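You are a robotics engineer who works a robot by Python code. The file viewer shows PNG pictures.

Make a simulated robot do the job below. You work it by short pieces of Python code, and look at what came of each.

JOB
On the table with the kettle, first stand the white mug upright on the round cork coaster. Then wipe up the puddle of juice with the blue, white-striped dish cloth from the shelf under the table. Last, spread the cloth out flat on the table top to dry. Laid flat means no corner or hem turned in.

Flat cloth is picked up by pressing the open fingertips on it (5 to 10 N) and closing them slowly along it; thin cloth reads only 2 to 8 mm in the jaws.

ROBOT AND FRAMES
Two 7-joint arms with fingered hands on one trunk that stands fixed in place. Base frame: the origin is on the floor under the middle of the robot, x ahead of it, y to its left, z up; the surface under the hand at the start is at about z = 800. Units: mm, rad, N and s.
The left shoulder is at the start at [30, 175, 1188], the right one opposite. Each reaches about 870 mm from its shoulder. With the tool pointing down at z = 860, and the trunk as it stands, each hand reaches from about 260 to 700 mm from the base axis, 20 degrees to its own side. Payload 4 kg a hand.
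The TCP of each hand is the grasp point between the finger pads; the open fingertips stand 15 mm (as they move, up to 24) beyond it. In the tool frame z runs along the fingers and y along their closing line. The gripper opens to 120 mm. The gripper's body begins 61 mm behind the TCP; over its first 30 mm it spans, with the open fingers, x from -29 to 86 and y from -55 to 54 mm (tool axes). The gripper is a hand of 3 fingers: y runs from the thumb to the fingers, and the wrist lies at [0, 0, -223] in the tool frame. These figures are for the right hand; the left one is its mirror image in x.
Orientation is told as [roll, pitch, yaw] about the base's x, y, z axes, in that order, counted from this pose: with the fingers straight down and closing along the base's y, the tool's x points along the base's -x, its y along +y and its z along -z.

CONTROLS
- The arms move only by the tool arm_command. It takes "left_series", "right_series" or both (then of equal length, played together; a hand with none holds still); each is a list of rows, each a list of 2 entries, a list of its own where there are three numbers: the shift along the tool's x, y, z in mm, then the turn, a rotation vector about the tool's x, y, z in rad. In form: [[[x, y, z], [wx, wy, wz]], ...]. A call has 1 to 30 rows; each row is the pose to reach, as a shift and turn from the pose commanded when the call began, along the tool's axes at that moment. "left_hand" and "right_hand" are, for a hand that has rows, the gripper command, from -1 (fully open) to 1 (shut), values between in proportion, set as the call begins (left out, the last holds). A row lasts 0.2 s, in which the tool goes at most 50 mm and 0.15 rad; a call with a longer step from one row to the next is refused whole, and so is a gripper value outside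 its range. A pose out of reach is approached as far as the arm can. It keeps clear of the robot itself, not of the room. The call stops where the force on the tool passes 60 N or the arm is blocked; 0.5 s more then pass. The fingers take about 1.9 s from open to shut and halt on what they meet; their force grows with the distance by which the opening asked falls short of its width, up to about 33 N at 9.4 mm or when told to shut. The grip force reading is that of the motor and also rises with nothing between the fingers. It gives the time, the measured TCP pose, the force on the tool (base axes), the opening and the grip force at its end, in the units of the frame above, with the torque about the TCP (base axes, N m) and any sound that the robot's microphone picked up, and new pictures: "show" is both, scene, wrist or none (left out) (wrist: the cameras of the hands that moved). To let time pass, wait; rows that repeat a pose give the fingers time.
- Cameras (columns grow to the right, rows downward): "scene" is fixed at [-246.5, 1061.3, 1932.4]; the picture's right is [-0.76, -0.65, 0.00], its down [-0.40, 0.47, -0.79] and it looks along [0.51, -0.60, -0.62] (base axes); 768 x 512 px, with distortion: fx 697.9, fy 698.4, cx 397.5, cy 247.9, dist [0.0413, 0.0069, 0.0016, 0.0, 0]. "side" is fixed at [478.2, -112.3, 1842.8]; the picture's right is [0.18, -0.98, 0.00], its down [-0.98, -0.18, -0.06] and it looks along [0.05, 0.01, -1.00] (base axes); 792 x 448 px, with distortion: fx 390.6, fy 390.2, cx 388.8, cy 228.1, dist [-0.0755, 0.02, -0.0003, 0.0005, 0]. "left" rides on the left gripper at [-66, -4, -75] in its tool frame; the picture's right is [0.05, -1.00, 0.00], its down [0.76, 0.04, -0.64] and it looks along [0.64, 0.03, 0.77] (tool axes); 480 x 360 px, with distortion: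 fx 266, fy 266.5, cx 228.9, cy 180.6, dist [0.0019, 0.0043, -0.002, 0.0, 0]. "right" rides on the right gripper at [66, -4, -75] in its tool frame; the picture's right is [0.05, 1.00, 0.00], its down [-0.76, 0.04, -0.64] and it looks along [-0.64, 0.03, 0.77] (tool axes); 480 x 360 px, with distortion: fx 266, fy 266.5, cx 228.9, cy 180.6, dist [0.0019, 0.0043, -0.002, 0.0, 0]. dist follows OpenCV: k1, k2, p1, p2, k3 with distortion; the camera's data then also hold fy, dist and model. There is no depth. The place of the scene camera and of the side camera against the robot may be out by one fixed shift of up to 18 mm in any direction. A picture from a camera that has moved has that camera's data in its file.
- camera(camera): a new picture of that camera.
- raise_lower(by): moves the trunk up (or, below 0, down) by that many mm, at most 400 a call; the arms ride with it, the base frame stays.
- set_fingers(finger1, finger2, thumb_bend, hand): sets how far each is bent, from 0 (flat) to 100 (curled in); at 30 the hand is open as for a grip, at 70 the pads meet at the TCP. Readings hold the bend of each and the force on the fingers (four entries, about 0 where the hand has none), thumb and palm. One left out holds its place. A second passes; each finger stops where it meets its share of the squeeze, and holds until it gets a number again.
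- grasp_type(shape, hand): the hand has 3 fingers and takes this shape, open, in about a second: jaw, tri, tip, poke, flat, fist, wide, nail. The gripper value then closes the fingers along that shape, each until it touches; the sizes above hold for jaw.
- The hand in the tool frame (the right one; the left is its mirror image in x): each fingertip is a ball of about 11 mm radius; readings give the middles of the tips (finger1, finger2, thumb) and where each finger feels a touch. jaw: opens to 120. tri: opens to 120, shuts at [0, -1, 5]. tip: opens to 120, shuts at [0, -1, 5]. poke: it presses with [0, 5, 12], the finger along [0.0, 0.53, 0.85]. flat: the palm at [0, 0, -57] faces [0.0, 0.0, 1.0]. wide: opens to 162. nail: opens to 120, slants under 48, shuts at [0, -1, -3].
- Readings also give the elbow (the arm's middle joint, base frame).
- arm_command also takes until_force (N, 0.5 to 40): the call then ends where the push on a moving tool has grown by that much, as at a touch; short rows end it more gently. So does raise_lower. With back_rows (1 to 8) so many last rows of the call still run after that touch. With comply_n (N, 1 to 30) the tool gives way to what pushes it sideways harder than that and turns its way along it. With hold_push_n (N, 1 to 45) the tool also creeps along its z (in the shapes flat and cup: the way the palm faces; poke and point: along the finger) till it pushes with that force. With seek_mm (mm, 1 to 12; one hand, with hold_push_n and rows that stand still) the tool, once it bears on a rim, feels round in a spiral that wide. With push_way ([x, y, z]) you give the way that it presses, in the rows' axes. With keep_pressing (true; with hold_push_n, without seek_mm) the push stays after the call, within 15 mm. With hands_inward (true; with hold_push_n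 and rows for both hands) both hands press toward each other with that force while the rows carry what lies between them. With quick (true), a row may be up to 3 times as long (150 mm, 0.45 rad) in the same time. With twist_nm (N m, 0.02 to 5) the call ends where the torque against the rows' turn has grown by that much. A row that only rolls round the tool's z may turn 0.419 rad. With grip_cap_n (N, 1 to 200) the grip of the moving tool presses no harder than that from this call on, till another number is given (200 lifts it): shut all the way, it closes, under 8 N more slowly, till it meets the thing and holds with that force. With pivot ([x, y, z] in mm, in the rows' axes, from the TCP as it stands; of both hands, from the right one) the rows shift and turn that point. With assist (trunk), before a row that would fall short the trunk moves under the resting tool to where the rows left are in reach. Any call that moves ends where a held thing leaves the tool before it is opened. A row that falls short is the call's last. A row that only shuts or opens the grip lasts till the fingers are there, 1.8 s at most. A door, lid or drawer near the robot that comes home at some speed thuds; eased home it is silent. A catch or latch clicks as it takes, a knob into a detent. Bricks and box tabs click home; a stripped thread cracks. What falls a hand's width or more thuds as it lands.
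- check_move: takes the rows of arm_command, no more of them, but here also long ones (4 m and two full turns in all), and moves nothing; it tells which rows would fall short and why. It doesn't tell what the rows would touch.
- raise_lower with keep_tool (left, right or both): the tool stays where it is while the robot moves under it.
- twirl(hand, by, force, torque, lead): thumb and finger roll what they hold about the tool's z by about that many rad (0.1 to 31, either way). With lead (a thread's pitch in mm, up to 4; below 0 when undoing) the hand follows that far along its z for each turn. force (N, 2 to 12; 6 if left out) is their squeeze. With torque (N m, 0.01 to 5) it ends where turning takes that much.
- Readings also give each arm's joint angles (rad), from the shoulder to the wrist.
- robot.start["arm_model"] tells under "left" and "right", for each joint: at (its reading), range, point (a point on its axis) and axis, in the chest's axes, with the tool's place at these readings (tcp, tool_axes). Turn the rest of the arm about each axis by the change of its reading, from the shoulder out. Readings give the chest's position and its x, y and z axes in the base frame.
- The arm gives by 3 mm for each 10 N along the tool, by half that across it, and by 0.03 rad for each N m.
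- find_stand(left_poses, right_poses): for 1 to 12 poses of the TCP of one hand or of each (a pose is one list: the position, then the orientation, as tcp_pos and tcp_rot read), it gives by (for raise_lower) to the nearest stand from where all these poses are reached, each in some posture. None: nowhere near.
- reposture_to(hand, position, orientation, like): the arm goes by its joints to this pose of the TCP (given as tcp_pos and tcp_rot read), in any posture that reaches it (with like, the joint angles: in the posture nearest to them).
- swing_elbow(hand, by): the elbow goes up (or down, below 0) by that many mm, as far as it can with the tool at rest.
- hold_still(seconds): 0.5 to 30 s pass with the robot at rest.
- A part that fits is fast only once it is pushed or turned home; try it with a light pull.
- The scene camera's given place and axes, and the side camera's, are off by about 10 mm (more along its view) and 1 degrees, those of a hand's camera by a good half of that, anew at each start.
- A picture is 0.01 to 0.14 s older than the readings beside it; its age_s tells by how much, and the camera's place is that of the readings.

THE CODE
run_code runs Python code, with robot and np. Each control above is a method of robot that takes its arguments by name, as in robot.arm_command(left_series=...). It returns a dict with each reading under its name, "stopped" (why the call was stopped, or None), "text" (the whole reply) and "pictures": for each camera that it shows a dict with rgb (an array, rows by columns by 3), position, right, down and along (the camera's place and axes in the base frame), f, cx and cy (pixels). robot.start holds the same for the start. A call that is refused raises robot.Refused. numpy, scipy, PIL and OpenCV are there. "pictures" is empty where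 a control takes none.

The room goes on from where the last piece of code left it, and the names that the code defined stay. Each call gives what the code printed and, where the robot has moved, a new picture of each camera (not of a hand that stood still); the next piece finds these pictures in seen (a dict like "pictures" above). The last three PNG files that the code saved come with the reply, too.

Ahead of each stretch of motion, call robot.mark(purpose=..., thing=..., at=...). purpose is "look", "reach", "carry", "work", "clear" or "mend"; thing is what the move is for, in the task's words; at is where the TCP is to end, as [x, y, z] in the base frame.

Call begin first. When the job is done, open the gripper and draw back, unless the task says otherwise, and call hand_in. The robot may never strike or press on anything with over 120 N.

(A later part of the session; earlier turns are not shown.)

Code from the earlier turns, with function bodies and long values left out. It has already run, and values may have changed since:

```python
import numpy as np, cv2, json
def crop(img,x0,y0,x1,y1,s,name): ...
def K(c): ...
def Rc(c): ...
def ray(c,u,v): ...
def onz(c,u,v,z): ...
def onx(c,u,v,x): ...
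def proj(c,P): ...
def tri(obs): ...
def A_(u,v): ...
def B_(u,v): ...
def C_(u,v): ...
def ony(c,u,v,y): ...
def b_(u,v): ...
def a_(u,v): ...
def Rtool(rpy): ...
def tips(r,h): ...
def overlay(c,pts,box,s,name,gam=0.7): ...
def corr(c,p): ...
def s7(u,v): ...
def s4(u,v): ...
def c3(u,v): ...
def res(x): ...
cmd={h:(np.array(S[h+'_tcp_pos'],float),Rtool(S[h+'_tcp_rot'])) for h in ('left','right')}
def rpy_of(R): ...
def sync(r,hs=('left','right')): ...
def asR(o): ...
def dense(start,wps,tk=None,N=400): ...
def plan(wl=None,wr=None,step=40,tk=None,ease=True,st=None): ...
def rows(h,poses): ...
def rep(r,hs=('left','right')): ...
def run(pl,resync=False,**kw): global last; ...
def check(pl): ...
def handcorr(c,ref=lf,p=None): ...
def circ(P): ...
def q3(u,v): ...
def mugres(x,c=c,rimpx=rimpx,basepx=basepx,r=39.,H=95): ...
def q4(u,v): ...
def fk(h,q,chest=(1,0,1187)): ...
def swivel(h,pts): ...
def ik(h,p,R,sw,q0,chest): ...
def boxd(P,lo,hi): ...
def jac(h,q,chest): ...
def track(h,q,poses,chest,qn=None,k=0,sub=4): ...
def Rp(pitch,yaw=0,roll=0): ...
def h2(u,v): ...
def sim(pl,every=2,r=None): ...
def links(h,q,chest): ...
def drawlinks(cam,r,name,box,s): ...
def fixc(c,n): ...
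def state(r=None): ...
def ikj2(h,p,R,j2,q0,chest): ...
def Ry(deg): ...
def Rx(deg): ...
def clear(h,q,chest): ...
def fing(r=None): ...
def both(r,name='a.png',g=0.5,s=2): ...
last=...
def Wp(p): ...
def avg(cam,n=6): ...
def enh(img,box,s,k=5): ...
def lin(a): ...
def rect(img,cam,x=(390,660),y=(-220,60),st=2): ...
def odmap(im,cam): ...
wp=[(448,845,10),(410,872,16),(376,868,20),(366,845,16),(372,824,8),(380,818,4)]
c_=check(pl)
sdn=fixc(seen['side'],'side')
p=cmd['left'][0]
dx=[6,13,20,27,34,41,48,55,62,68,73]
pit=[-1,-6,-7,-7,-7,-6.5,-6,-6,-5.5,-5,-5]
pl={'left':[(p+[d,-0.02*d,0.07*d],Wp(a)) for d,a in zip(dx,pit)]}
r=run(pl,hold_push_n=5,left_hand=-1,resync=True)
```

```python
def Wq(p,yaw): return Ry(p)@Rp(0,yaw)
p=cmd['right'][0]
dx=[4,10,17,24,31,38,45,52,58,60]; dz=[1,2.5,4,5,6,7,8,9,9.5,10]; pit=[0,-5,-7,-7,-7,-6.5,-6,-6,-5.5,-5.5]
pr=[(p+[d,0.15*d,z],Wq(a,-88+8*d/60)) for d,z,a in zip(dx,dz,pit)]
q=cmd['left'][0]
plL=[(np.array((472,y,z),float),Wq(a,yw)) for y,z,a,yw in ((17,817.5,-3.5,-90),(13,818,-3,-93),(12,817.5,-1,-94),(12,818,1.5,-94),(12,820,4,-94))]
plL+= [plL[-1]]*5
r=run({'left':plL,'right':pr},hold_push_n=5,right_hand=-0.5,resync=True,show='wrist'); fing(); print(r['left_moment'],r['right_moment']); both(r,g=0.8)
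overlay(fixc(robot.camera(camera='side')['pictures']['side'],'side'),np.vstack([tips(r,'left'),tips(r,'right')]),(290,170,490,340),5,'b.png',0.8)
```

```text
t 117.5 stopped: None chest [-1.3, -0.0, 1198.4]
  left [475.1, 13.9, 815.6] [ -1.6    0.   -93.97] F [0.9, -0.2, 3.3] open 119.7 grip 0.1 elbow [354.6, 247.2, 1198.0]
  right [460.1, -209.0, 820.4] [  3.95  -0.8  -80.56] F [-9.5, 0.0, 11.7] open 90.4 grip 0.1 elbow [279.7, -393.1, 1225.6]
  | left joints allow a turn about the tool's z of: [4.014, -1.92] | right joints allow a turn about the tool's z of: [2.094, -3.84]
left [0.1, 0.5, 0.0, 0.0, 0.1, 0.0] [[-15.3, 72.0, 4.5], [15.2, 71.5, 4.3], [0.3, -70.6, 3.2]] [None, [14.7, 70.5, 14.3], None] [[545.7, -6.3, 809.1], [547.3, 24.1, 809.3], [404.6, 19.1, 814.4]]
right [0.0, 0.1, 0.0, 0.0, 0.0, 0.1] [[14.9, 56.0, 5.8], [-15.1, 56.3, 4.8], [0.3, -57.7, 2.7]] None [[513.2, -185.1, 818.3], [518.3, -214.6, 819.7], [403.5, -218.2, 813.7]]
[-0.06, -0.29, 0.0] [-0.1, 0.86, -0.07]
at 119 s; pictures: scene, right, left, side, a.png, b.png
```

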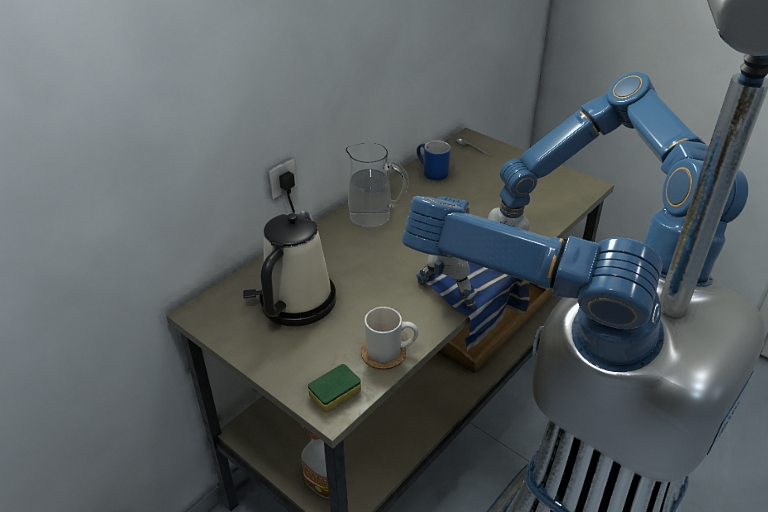

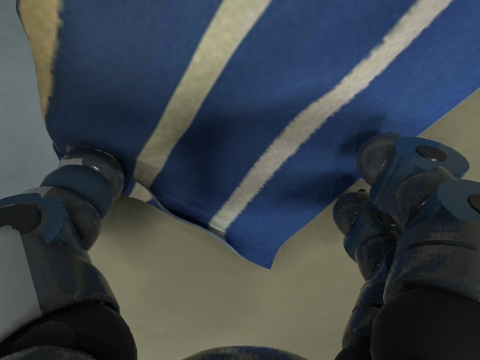

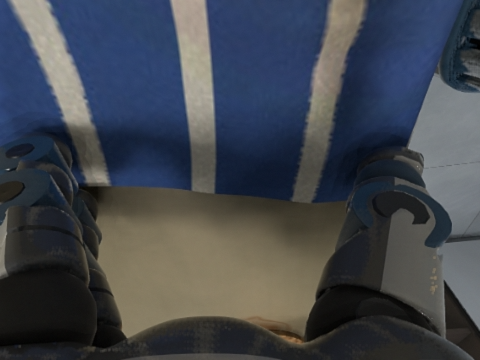

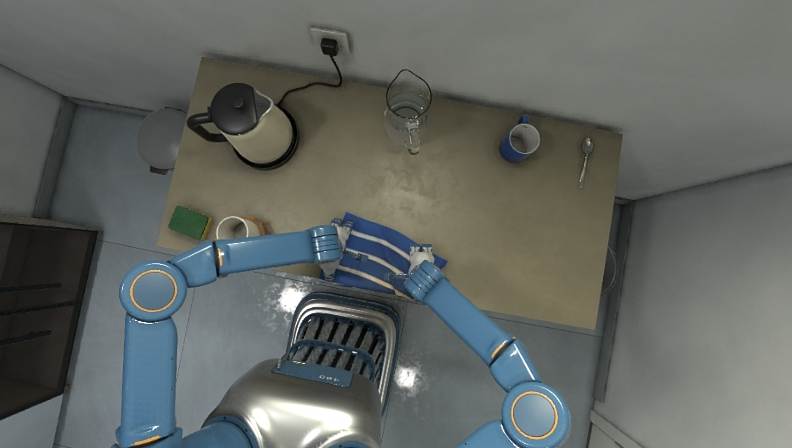

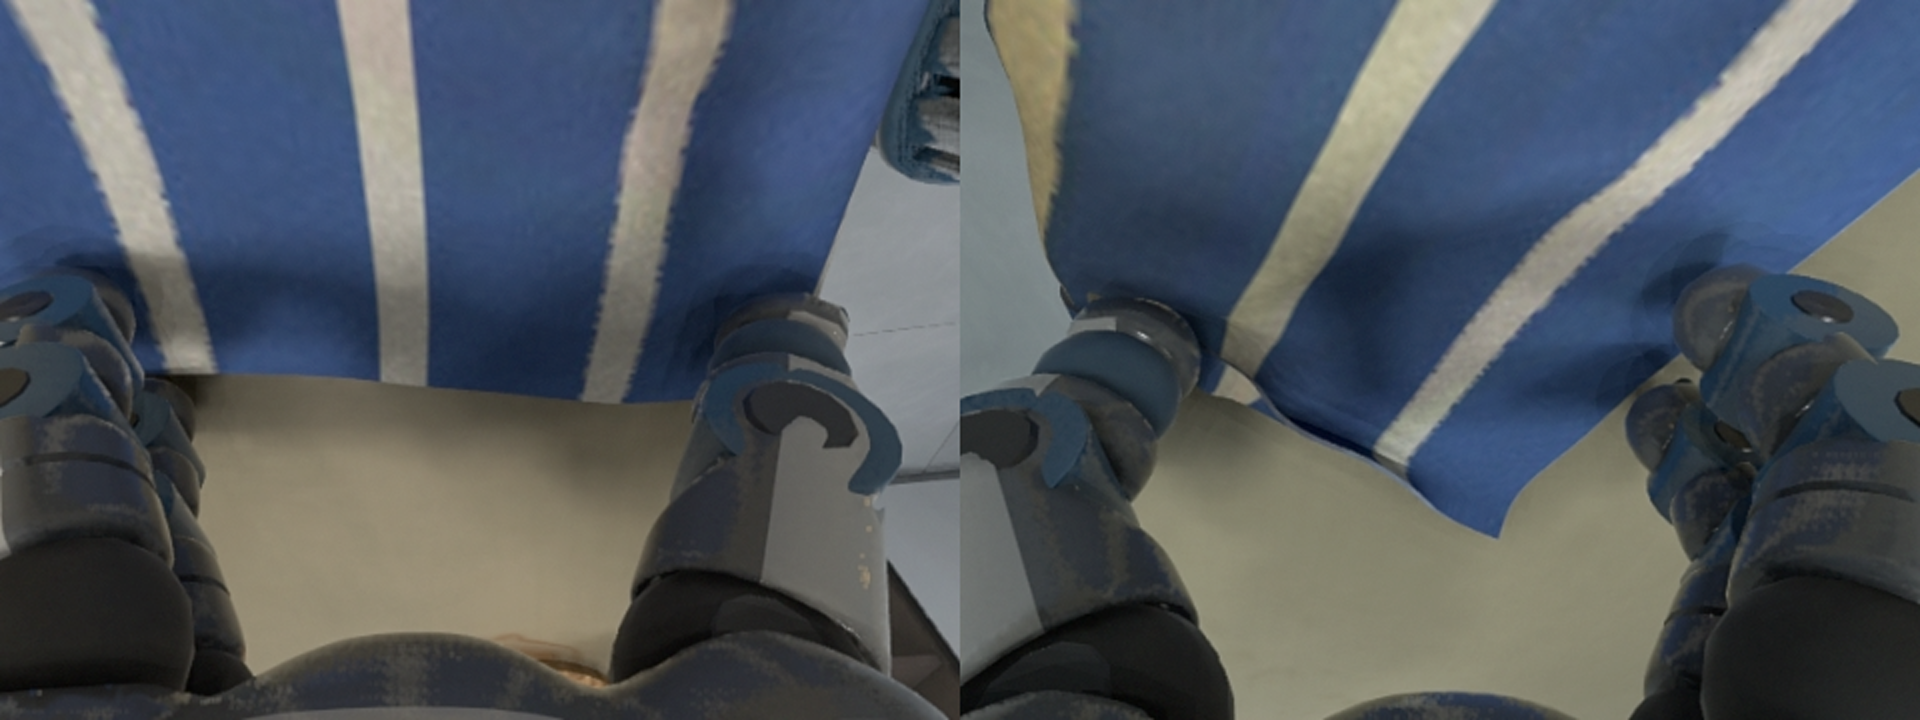

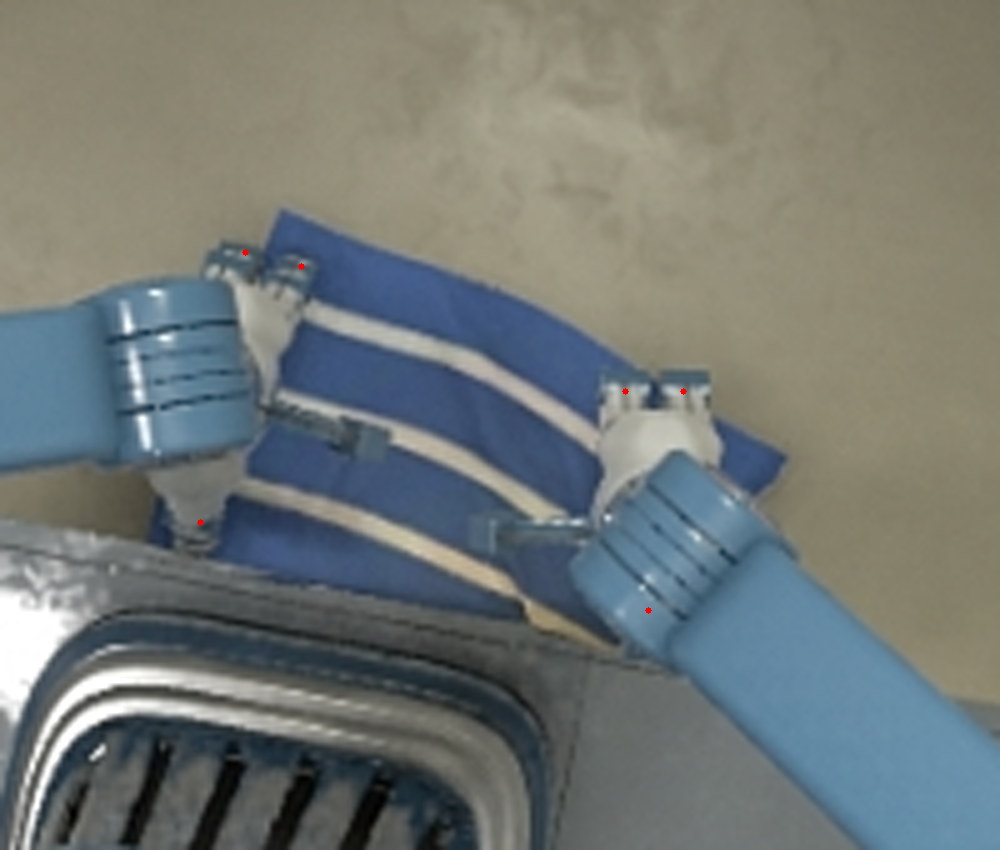

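```python
cr=seen['right']; cl=handcorr(seen['left']); sdn=fixc(seen['side'],'side')
print('right cam far edge',[onz(cr,u,v,803)[:2] for u,v in ((272,268),(280,243),(340,192),(420,135),(478,90))])
print('right side',[onz(cr,u,v,803)[:2] for u,v in ((225,238),(160,205),(125,195))])
print('left side',[onz(cl,u,v,803)[:2] for u,v in ((90,186),(200,191),(340,202))])
print('side cam',[onz(sdn,290+(u+.5)/5-.5,170+(v+.5)/5-.5,803)[:2] for u,v in ((281,209),(500,290),(650,375),(787,458))])
sc_=dict(fixc(seen['scene'],'scene'));sc_['rgb']=avg('scene',3).astype(np.uint8);overlay(sc_,[],(405,230,555,360),7,'a.png',0.55)
```

```text
right cam far edge [array([ 507.85, -291.15]), array([ 503.63, -264.15]), array([ 519.2 , -219.81]), array([ 537.22, -183.59]), array([ 545.88, -162.37])]
right side [array([ 470.32, -263.74]), array([ 433.33, -242.32]), array([ 417.23, -238.05])]
left side [array([538.24,  19.54]), array([487.2 ,  30.29]), array([416.98,  48.58])]
side cam [array([573.92,  10.84]), array([ 553.46, -111.36]), array([ 524.17, -197.53]), array([ 494.69, -276.59])]
at 120 s; pictures: a.png
```

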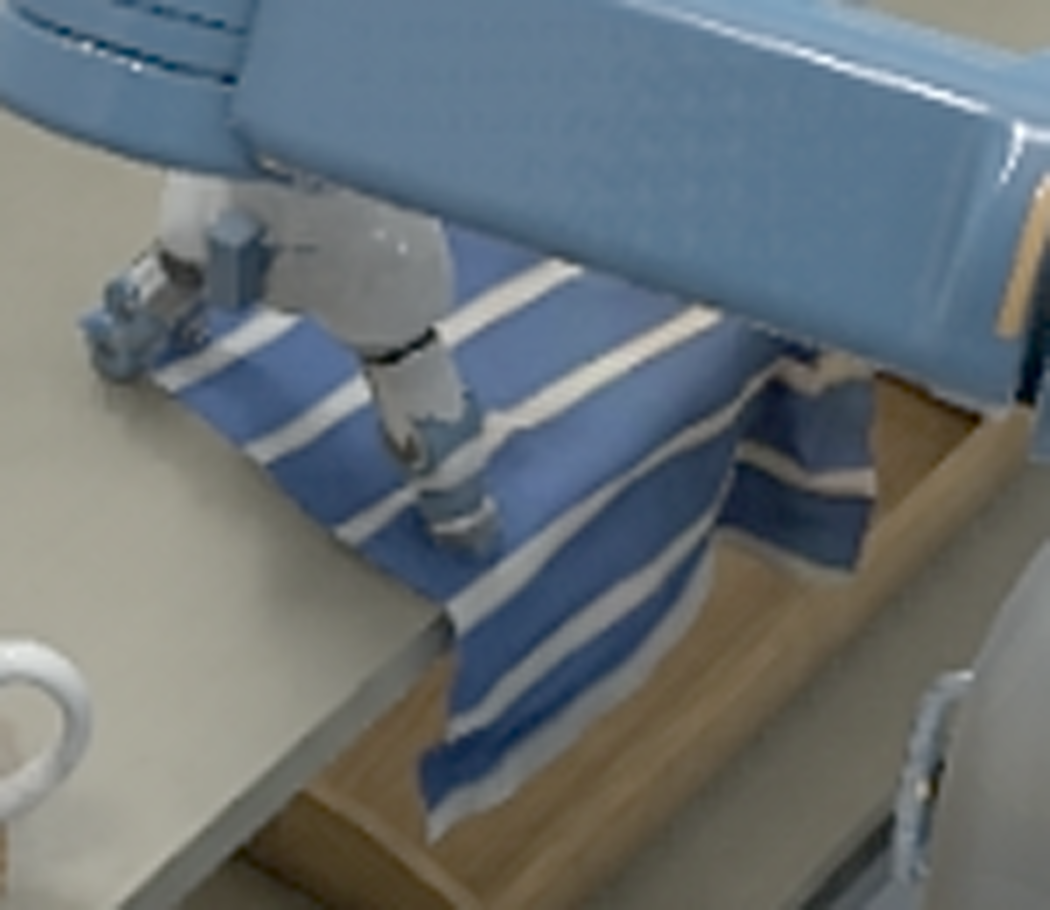

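```python
robot.mark(purpose='work',thing='dish cloth',at=[449,-218,820])
sync(last)
pr=[(np.array((x,y,z),float),Wq(a,yw)) for x,y,z,a,yw in ((458,-211,820,-5.5,-82),(455,-213,819.7,-6,-84),(452,-215,819.4,-6.5,-86),(450,-217,819.2,-6.5,-88),(449,-218,819,-6,-89),(449,-218,817.5,-2.5,-89),(449,-218,817,1.5,-89),(449,-218,818.5,5,-89),(449,-218,819.5,7,-89),(449,-218,819.5,7,-89))]
q=cmd['left'][0]
plL=[(q+[0,0,0.5],Rx(a)@Wq(3,-94)) for a in (1,2,3,4,4,4,4,4,4,4)]
r=run({'left':plL,'right':pr},hold_push_n=5,right_hand=-0.1,resync=True,show='wrist'); fing(); print(r['left_moment'],r['right_moment']); both(r,g=0.8)
overlay(fixc(robot.camera(camera='side')['pictures']['side'],'side'),np.vstack([tips(r,'left'),tips(r,'right')]),(290,170,490,340),5,'b.png',0.8)
```

```text
t 122.5 stopped: None chest [0.1, 0.8, 1197.9]
  left [476.5, 12.1, 819.9] [ -3.15   3.5  -94.25] F [-2.0, -0.8, 4.6] open 119.3 grip 0.1 elbow [358.1, 232.8, 1201.5]
  right [454.4, -218.4, 820.8] [ -5.16   0.34 -88.58] F [-0.6, -1.1, 7.6] open 65.1 grip 0.0 elbow [285.2, -392.5, 1220.4]
  | left joints allow a turn about the tool's z of: [4.014, -1.92] | right joints allow a turn about the tool's z of: [2.269, -3.665]
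left [0.1, 0.0, 0.0, 0.0, 0.0, 0.0] [[-15.1, 70.8, 4.5], [15.4, 69.6, 4.8], [0.3, -70.6, 3.2]] None [[545.7, -7.6, 810.6], [546.7, 22.8, 812.2], [406.0, 17.6, 820.6]]
right [0.0, 0.0, 0.1, 0.0, 0.0, 0.1] [[15.4, 42.5, 4.2], [-15.1, 42.5, 4.0], [0.4, -45.3, 2.4]] None [[496.0, -201.9, 812.9], [496.7, -232.4, 812.9], [409.1, -219.1, 822.5]]
[-0.12, -0.29, -0.09] [-0.05, -0.27, -0.02]
at 123 s; pictures: scene, right, left, side, a.png, b.png
```

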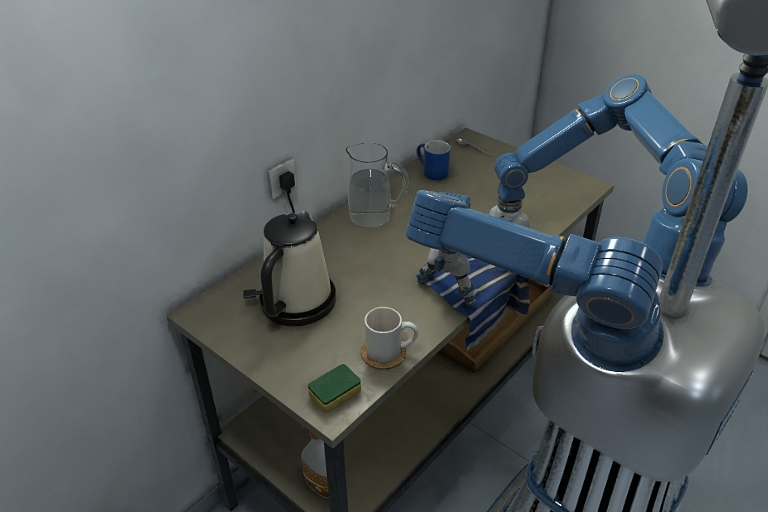

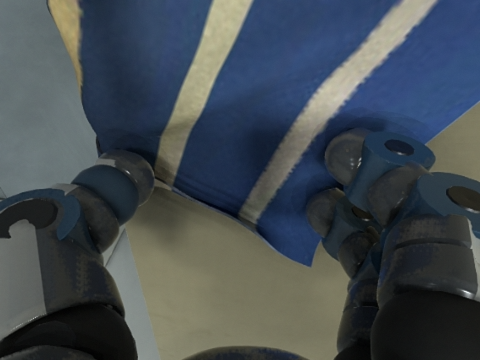

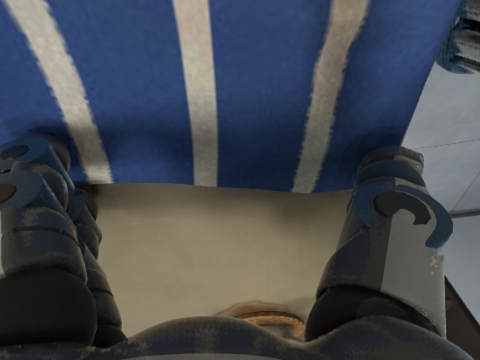

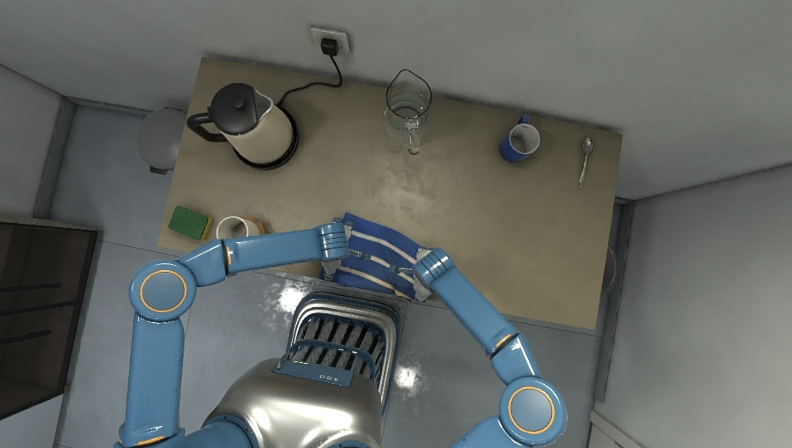

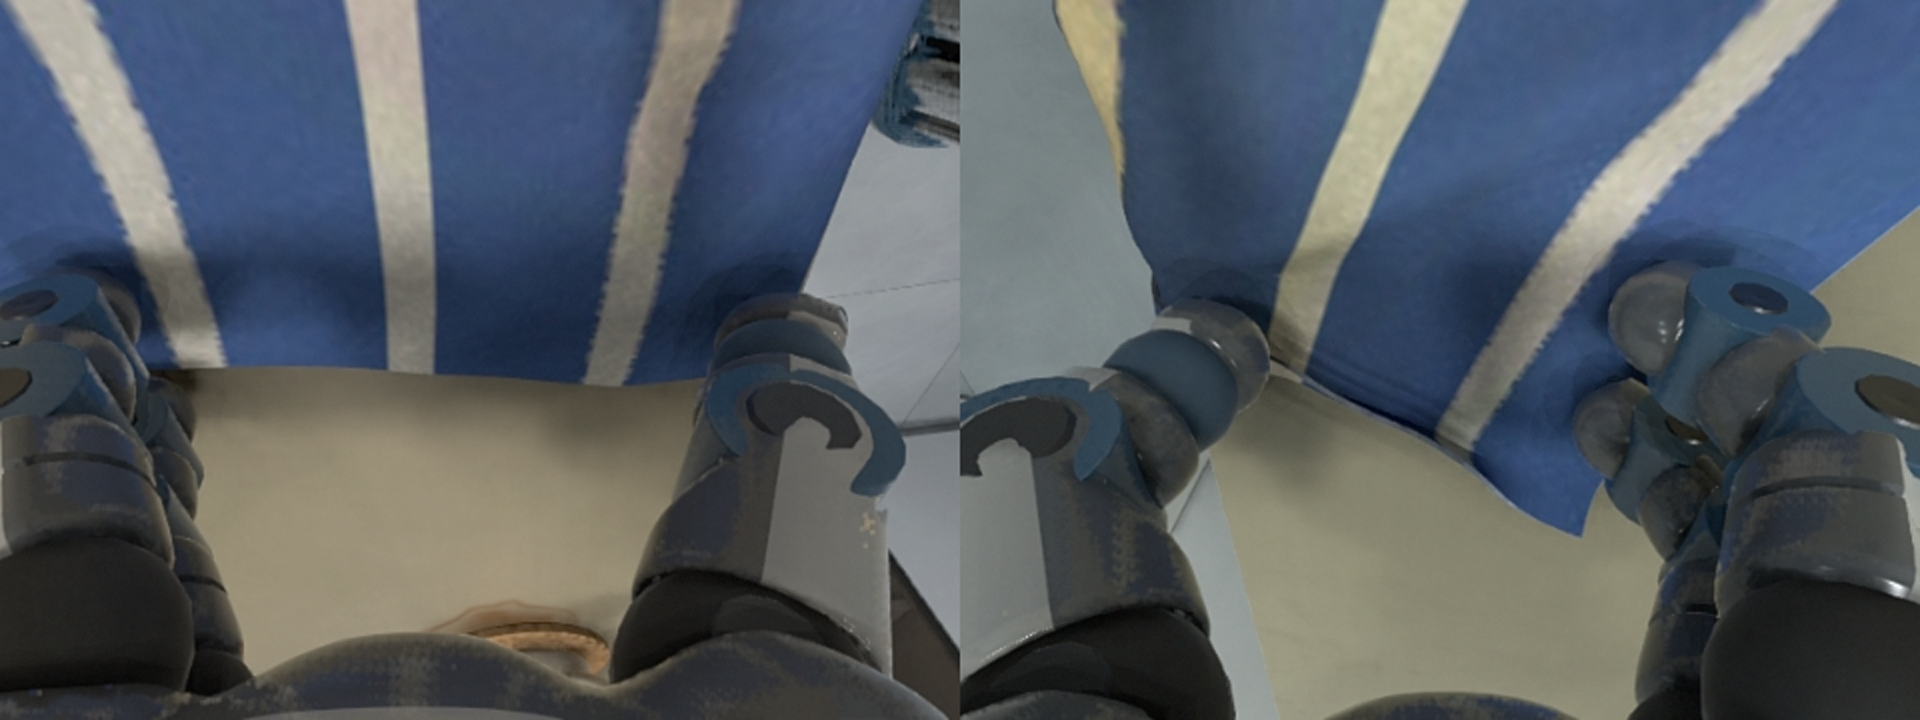

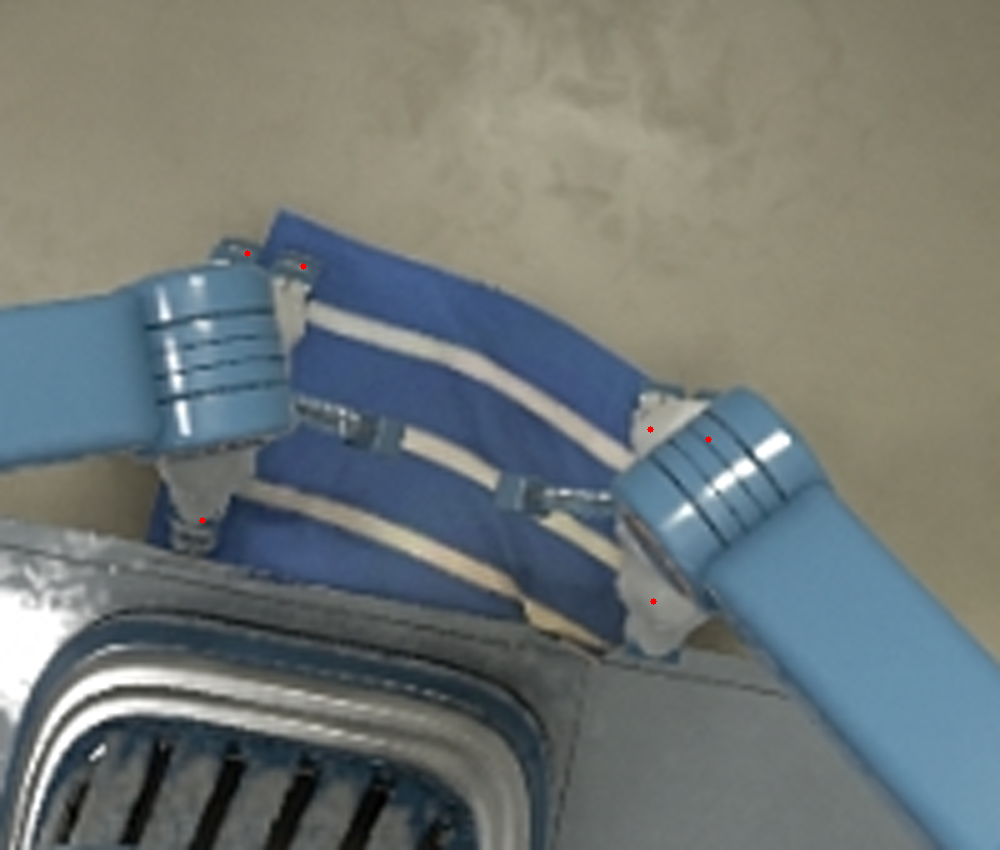

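```python
robot.mark(purpose='work',thing='dish cloth',at=[622,41,820])
sync(last)
L0,R0p=cmd['left'][0].copy(),cmd['right'][0].copy()
def pullpose(s):
    yl=-94.25+9*s; yr=-88.6+10.5*s
    pinL=np.array((545.7,-7.6))+s*np.array((147.3,39.6)); pinR=np.array((496.3,-217.1))+s*np.array((196.7,32.1))
    Rl=Rx(4)@Wq(3.5-1.0*s,yl); Rr=Wq(5.5,yr)
    ol=Rl@np.array((-15.1,70.8,4.5)); orr=Rr@np.array((0,42.5,4.1))
    return (np.r_[pinL-ol[:2],L0[2]-1-1.2*s],Rl),(np.r_[pinR-orr[:2],R0p[2]-1.5],Rr)
ss=np.linspace(0,1,19)[1:]
PP=[pullpose(s) for s in ss]
pl={'left':[a for a,b in PP],'right':[b for a,b in PP]}
Q=sim(pl,every=30);c_=check(pl)
if 'every row is in reach' in c_['text']:
    r=run({h:pl[h][:6] for h in pl},hold_push_n=6,show='wrist'); fing(); both(r,g=0.8)
    overlay(fixc(robot.camera(camera='side')['pictures']['side'],'side'),np.vstack([tips(r,'left'),tips(r,'right')]),(290,160,490,330),5,'b.png',0.8)
```

```text
left
    [621.  41. 818.] err 0 [ 0.01  1.74  0.77  0.44 -1.27  1.31  0.57] sw 67 [ 354.  128. 1129.] [323. 259. 265. 200.  55.]
right
    [ 652. -194.  819.] err 35 [ 0.34  1.6   0.81  0.58 -1.26  1.32  0.04] sw 68 [ 351. -243. 1135.] [330. 266. 268. 199.  55.]
right hand would fall short: row 17, 18 (row 17: the arm is stretched; short by 9.0 mm and 0.0 rad; the last pose is in reach with the trunk moved by -100.0 mm; with assist the robot looks for a place from which the rows are in reach)
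left fingertips at the last pose, as now bent (base frame): [[692.0, 35.0, 803.0], [688.0, 64.0, 805.0], [550.0, 36.0, 813.0]]
right fingertips at the last pose, as now bent (base frame): [[689.0, -171.0, 806.0], [695.0, -200.0, 805.0], [607.0, -203.0, 816.0]]
at 123 s; pictures: scene, side
```

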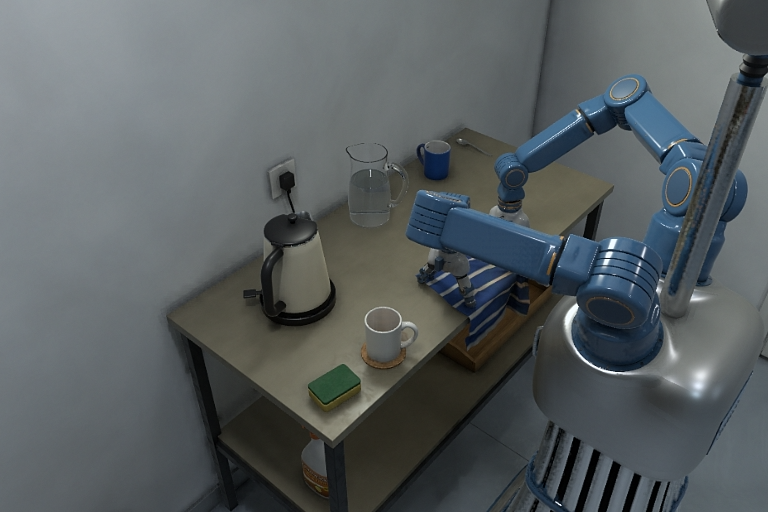

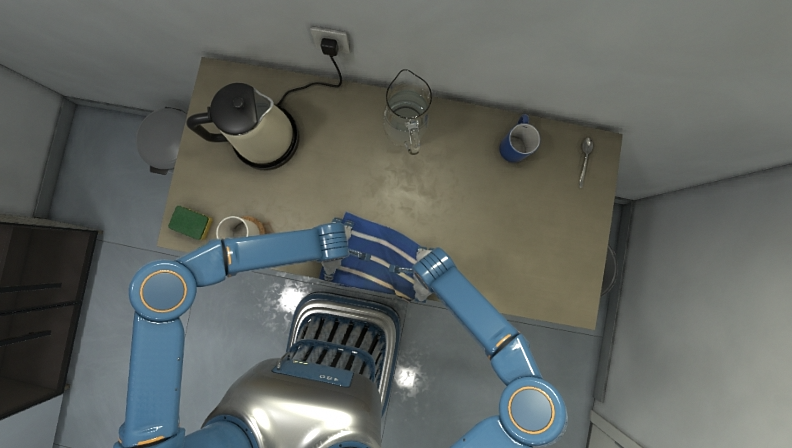

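```python
def pullpose(s):
    k=min(1,s/0.28)
    yl=-94.25+9*s; yr=-88.6+10.5*s
    pinL=np.array((545.7,-7.6))+s*np.array((145.3,41.6)); pinR=np.array((496.3,-217.1))+s*np.array((194.7,34.1))
    Rl=Rx(4)@Wq(3.5-1.0*s,yl); Rr=Wq(5.5-2.2*k,yr)
    ol=Rl@np.array((-15.1,70.8,4.5)); orr=Rr@np.array((0,42.5+28*k,4.1))
    return (np.r_[pinL-ol[:2],L0[2]-0.5-1.2*s],Rl),(np.r_[pinR-orr[:2],R0p[2]-1.0],Rr)
PP=[pullpose(s) for s in ss]
pl={'left':[a for a,b in PP],'right':[b for a,b in PP]}
c_=check(pl)
if 'every row is in reach' in c_['text']:
    r=run({h:pl[h][:6] for h in pl},hold_push_n=6,right_hand=-1,show='wrist'); fing(); both(r,g=0.8)
    overlay(fixc(robot.camera(camera='side')['pictures']['side'],'side'),np.vstack([tips(r,'left'),tips(r,'right')]),(290,160,490,330),5,'b.png',0.8)
```

```text
every row is in reach
left fingertips at the last pose, as now bent (base frame): [[690.0, 37.0, 803.0], [686.0, 66.0, 806.0], [547.0, 38.0, 814.0]]
right fingertips at the last pose, as now bent (base frame): [[660.0, -174.0, 808.0], [666.0, -204.0, 807.0], [577.0, -207.0, 815.0]]
t 125.1 stopped: None chest [-0.3, -0.1, 1199.2]
  left [522.2, 22.9, 820.9] [ -3.21   4.24 -91.04] F [-3.0, 0.1, 6.5] open 119.3 grip 0.0 elbow [362.6, 216.1, 1188.0]
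  right [489.2, -211.5, 819.3] [ -2.69   0.29 -85.43] F [-1.1, -0.6, 6.6] open 118.0 grip 0.0 elbow [299.8, -374.8, 1210.7]
  | left joints allow a turn about the tool's z of: [3.84, -2.094] | right joints allow a turn about the tool's z of: [3.84, -3.665]
left [0.4, 0.0, 0.1, 0.1, 0.1, 0.1] [[-14.8, 70.4, 5.6], [15.4, 69.6, 4.8], [0.3, -70.6, 3.2]] [[-15.9, 70.8, 15.4], None, None] [[591.9, 7.6, 810.3], [591.7, 37.6, 813.4], [451.5, 24.4, 821.7]]
right [0.1, 0.0, 0.0, 0.0, 0.1, 0.0] [[14.0, 69.8, 5.3], [-15.2, 70.7, 4.4], [-0.5, -71.2, 2.3]] None [[557.3, -192.0, 810.8], [560.6, -221.0, 811.5], [418.2, -217.7, 820.3]]
at 126 s; pictures: scene, right, left, side, a.png, b.png
```

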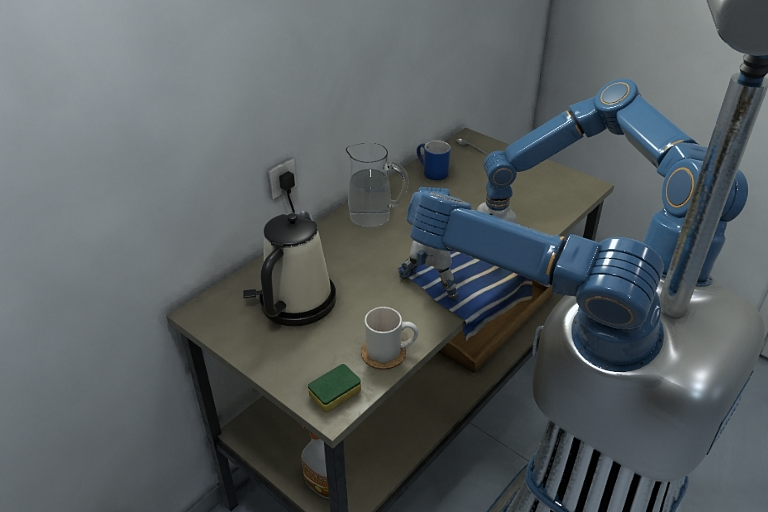

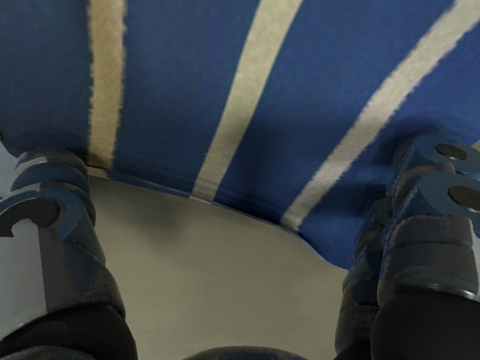

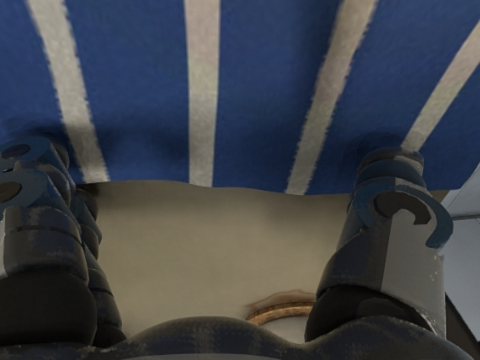

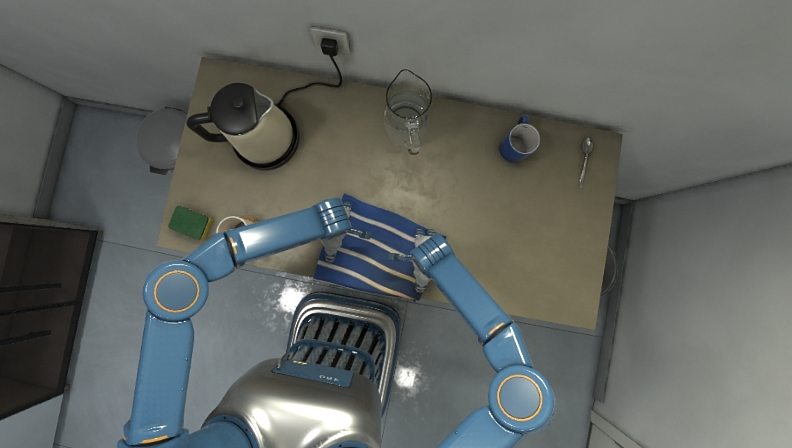

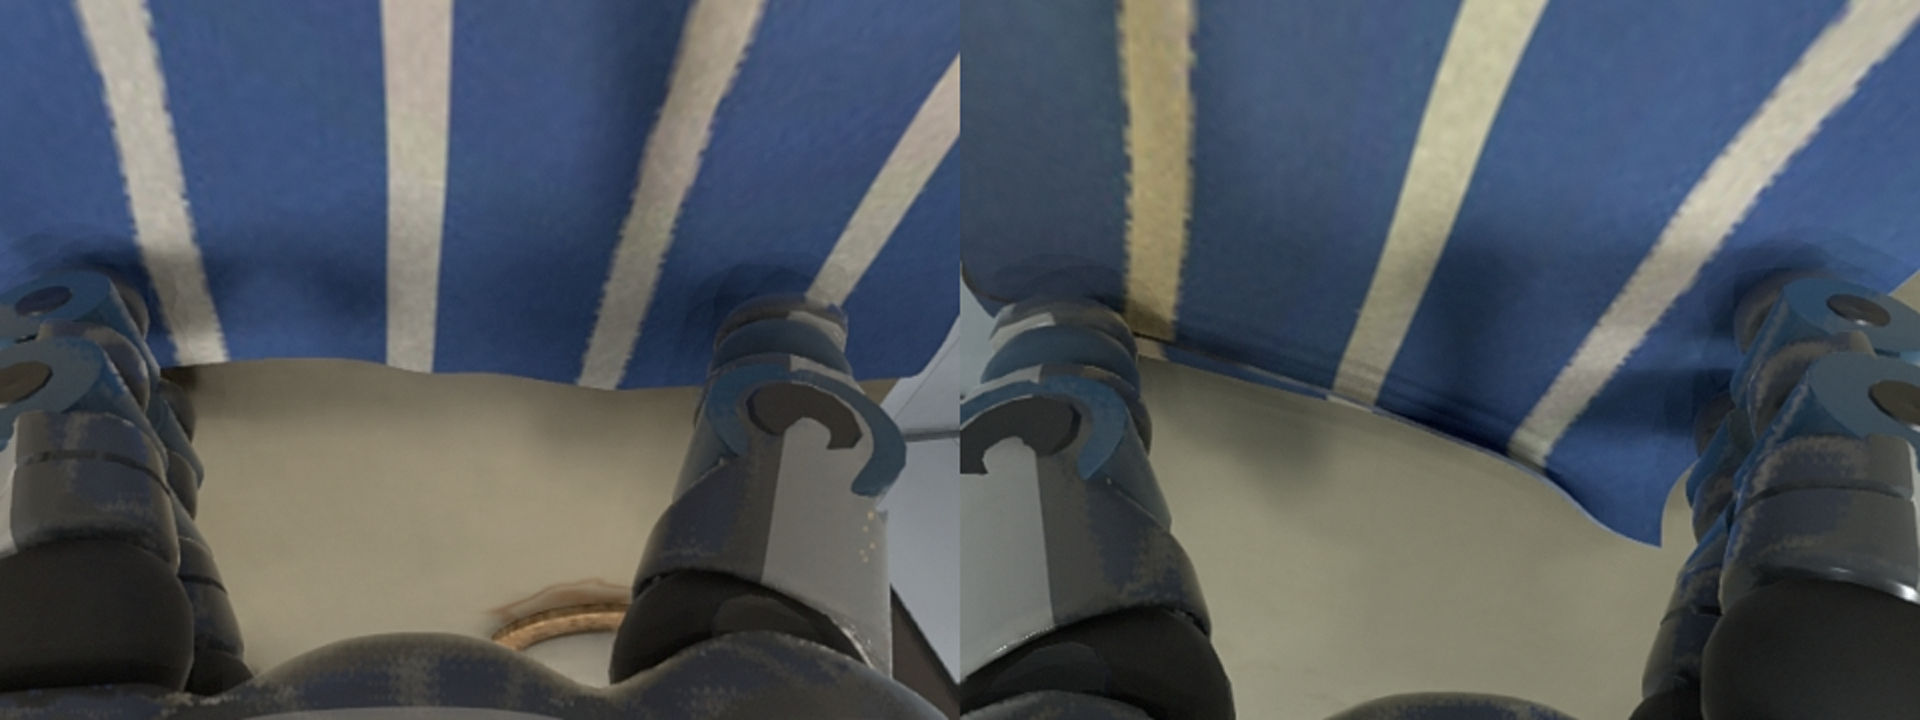

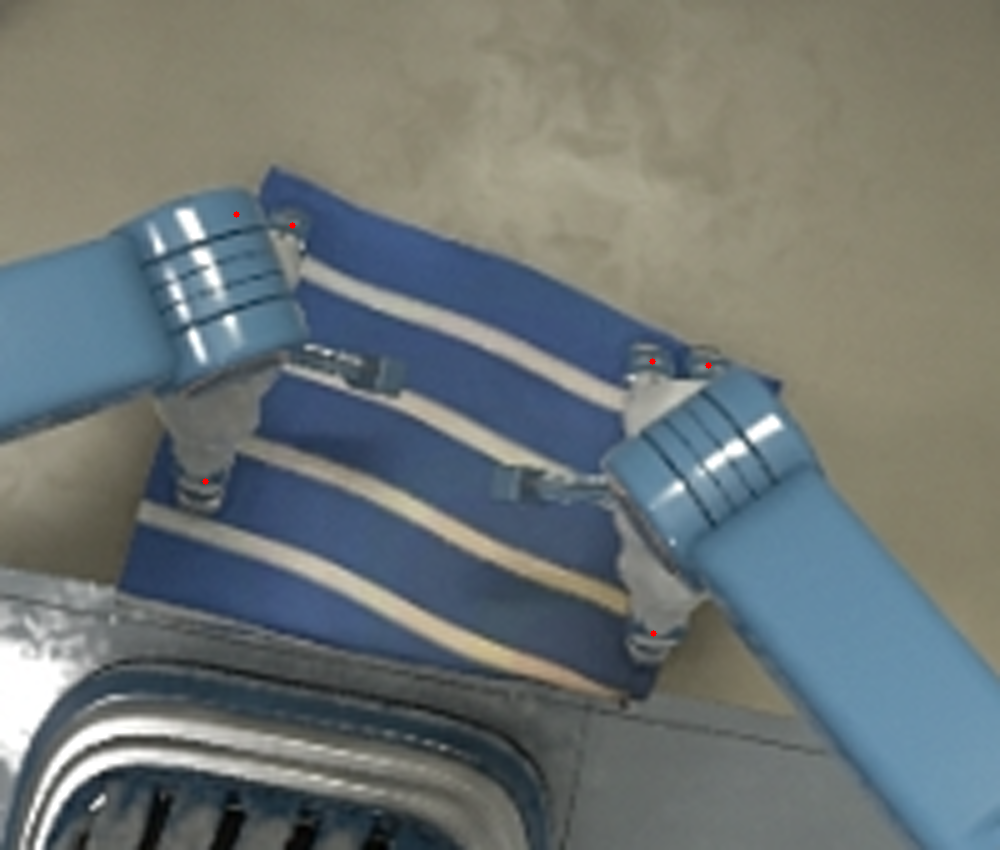

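```python
import inspect
robot.mark(purpose='work',thing='dish cloth',at=[620,43,818])
r=run({h:pl[h][6:] for h in pl},hold_push_n=6,show='wrist')
fing(r); both(r,g=0.8)
s=robot.camera(camera='side')['pictures']['side']
overlay(fixc(s,'side'),[],(290,110,500,330),5,'b.png',0.8)
```

```text
t 129.3 stopped: None chest [-0.1, 0.0, 1199.2]
  left [620.0, 43.2, 818.8] [ -2.23   4.47 -85.26] F [-1.8, -0.6, 6.6] open 118.5 grip 0.2 elbow [354.2, 134.0, 1135.8]
  right [621.7, -197.4, 818.3] [ -2.52   0.57 -78.32] F [-1.9, -0.9, 7.1] open 118.4 grip 0.0 elbow [350.8, -262.3, 1148.6]
  | left joints allow a turn about the tool's z of: [3.491, -2.443] | right joints allow a turn about the tool's z of: [2.967, -3.142]
left [0.4, 0.0, 0.0, 0.0, 0.0, 0.0] [[-14.9, 70.2, 3.8], [15.4, 69.6, 4.8], [0.3, -70.6, 3.2]] None [[690.9, 34.7, 811.1], [687.8, 64.8, 812.5], [549.5, 37.7, 818.4]]
right [0.0, 0.0, 0.1, 0.0, 0.0, 0.1] [[15.3, 71.1, 5.6], [-14.7, 69.8, 4.5], [-0.5, -71.2, 2.3]] None [[687.9, -168.0, 809.7], [692.8, -197.6, 810.6], [552.0, -212.3, 819.1]]
at 129 s; pictures: scene, right, left, side, a.png, b.png
```

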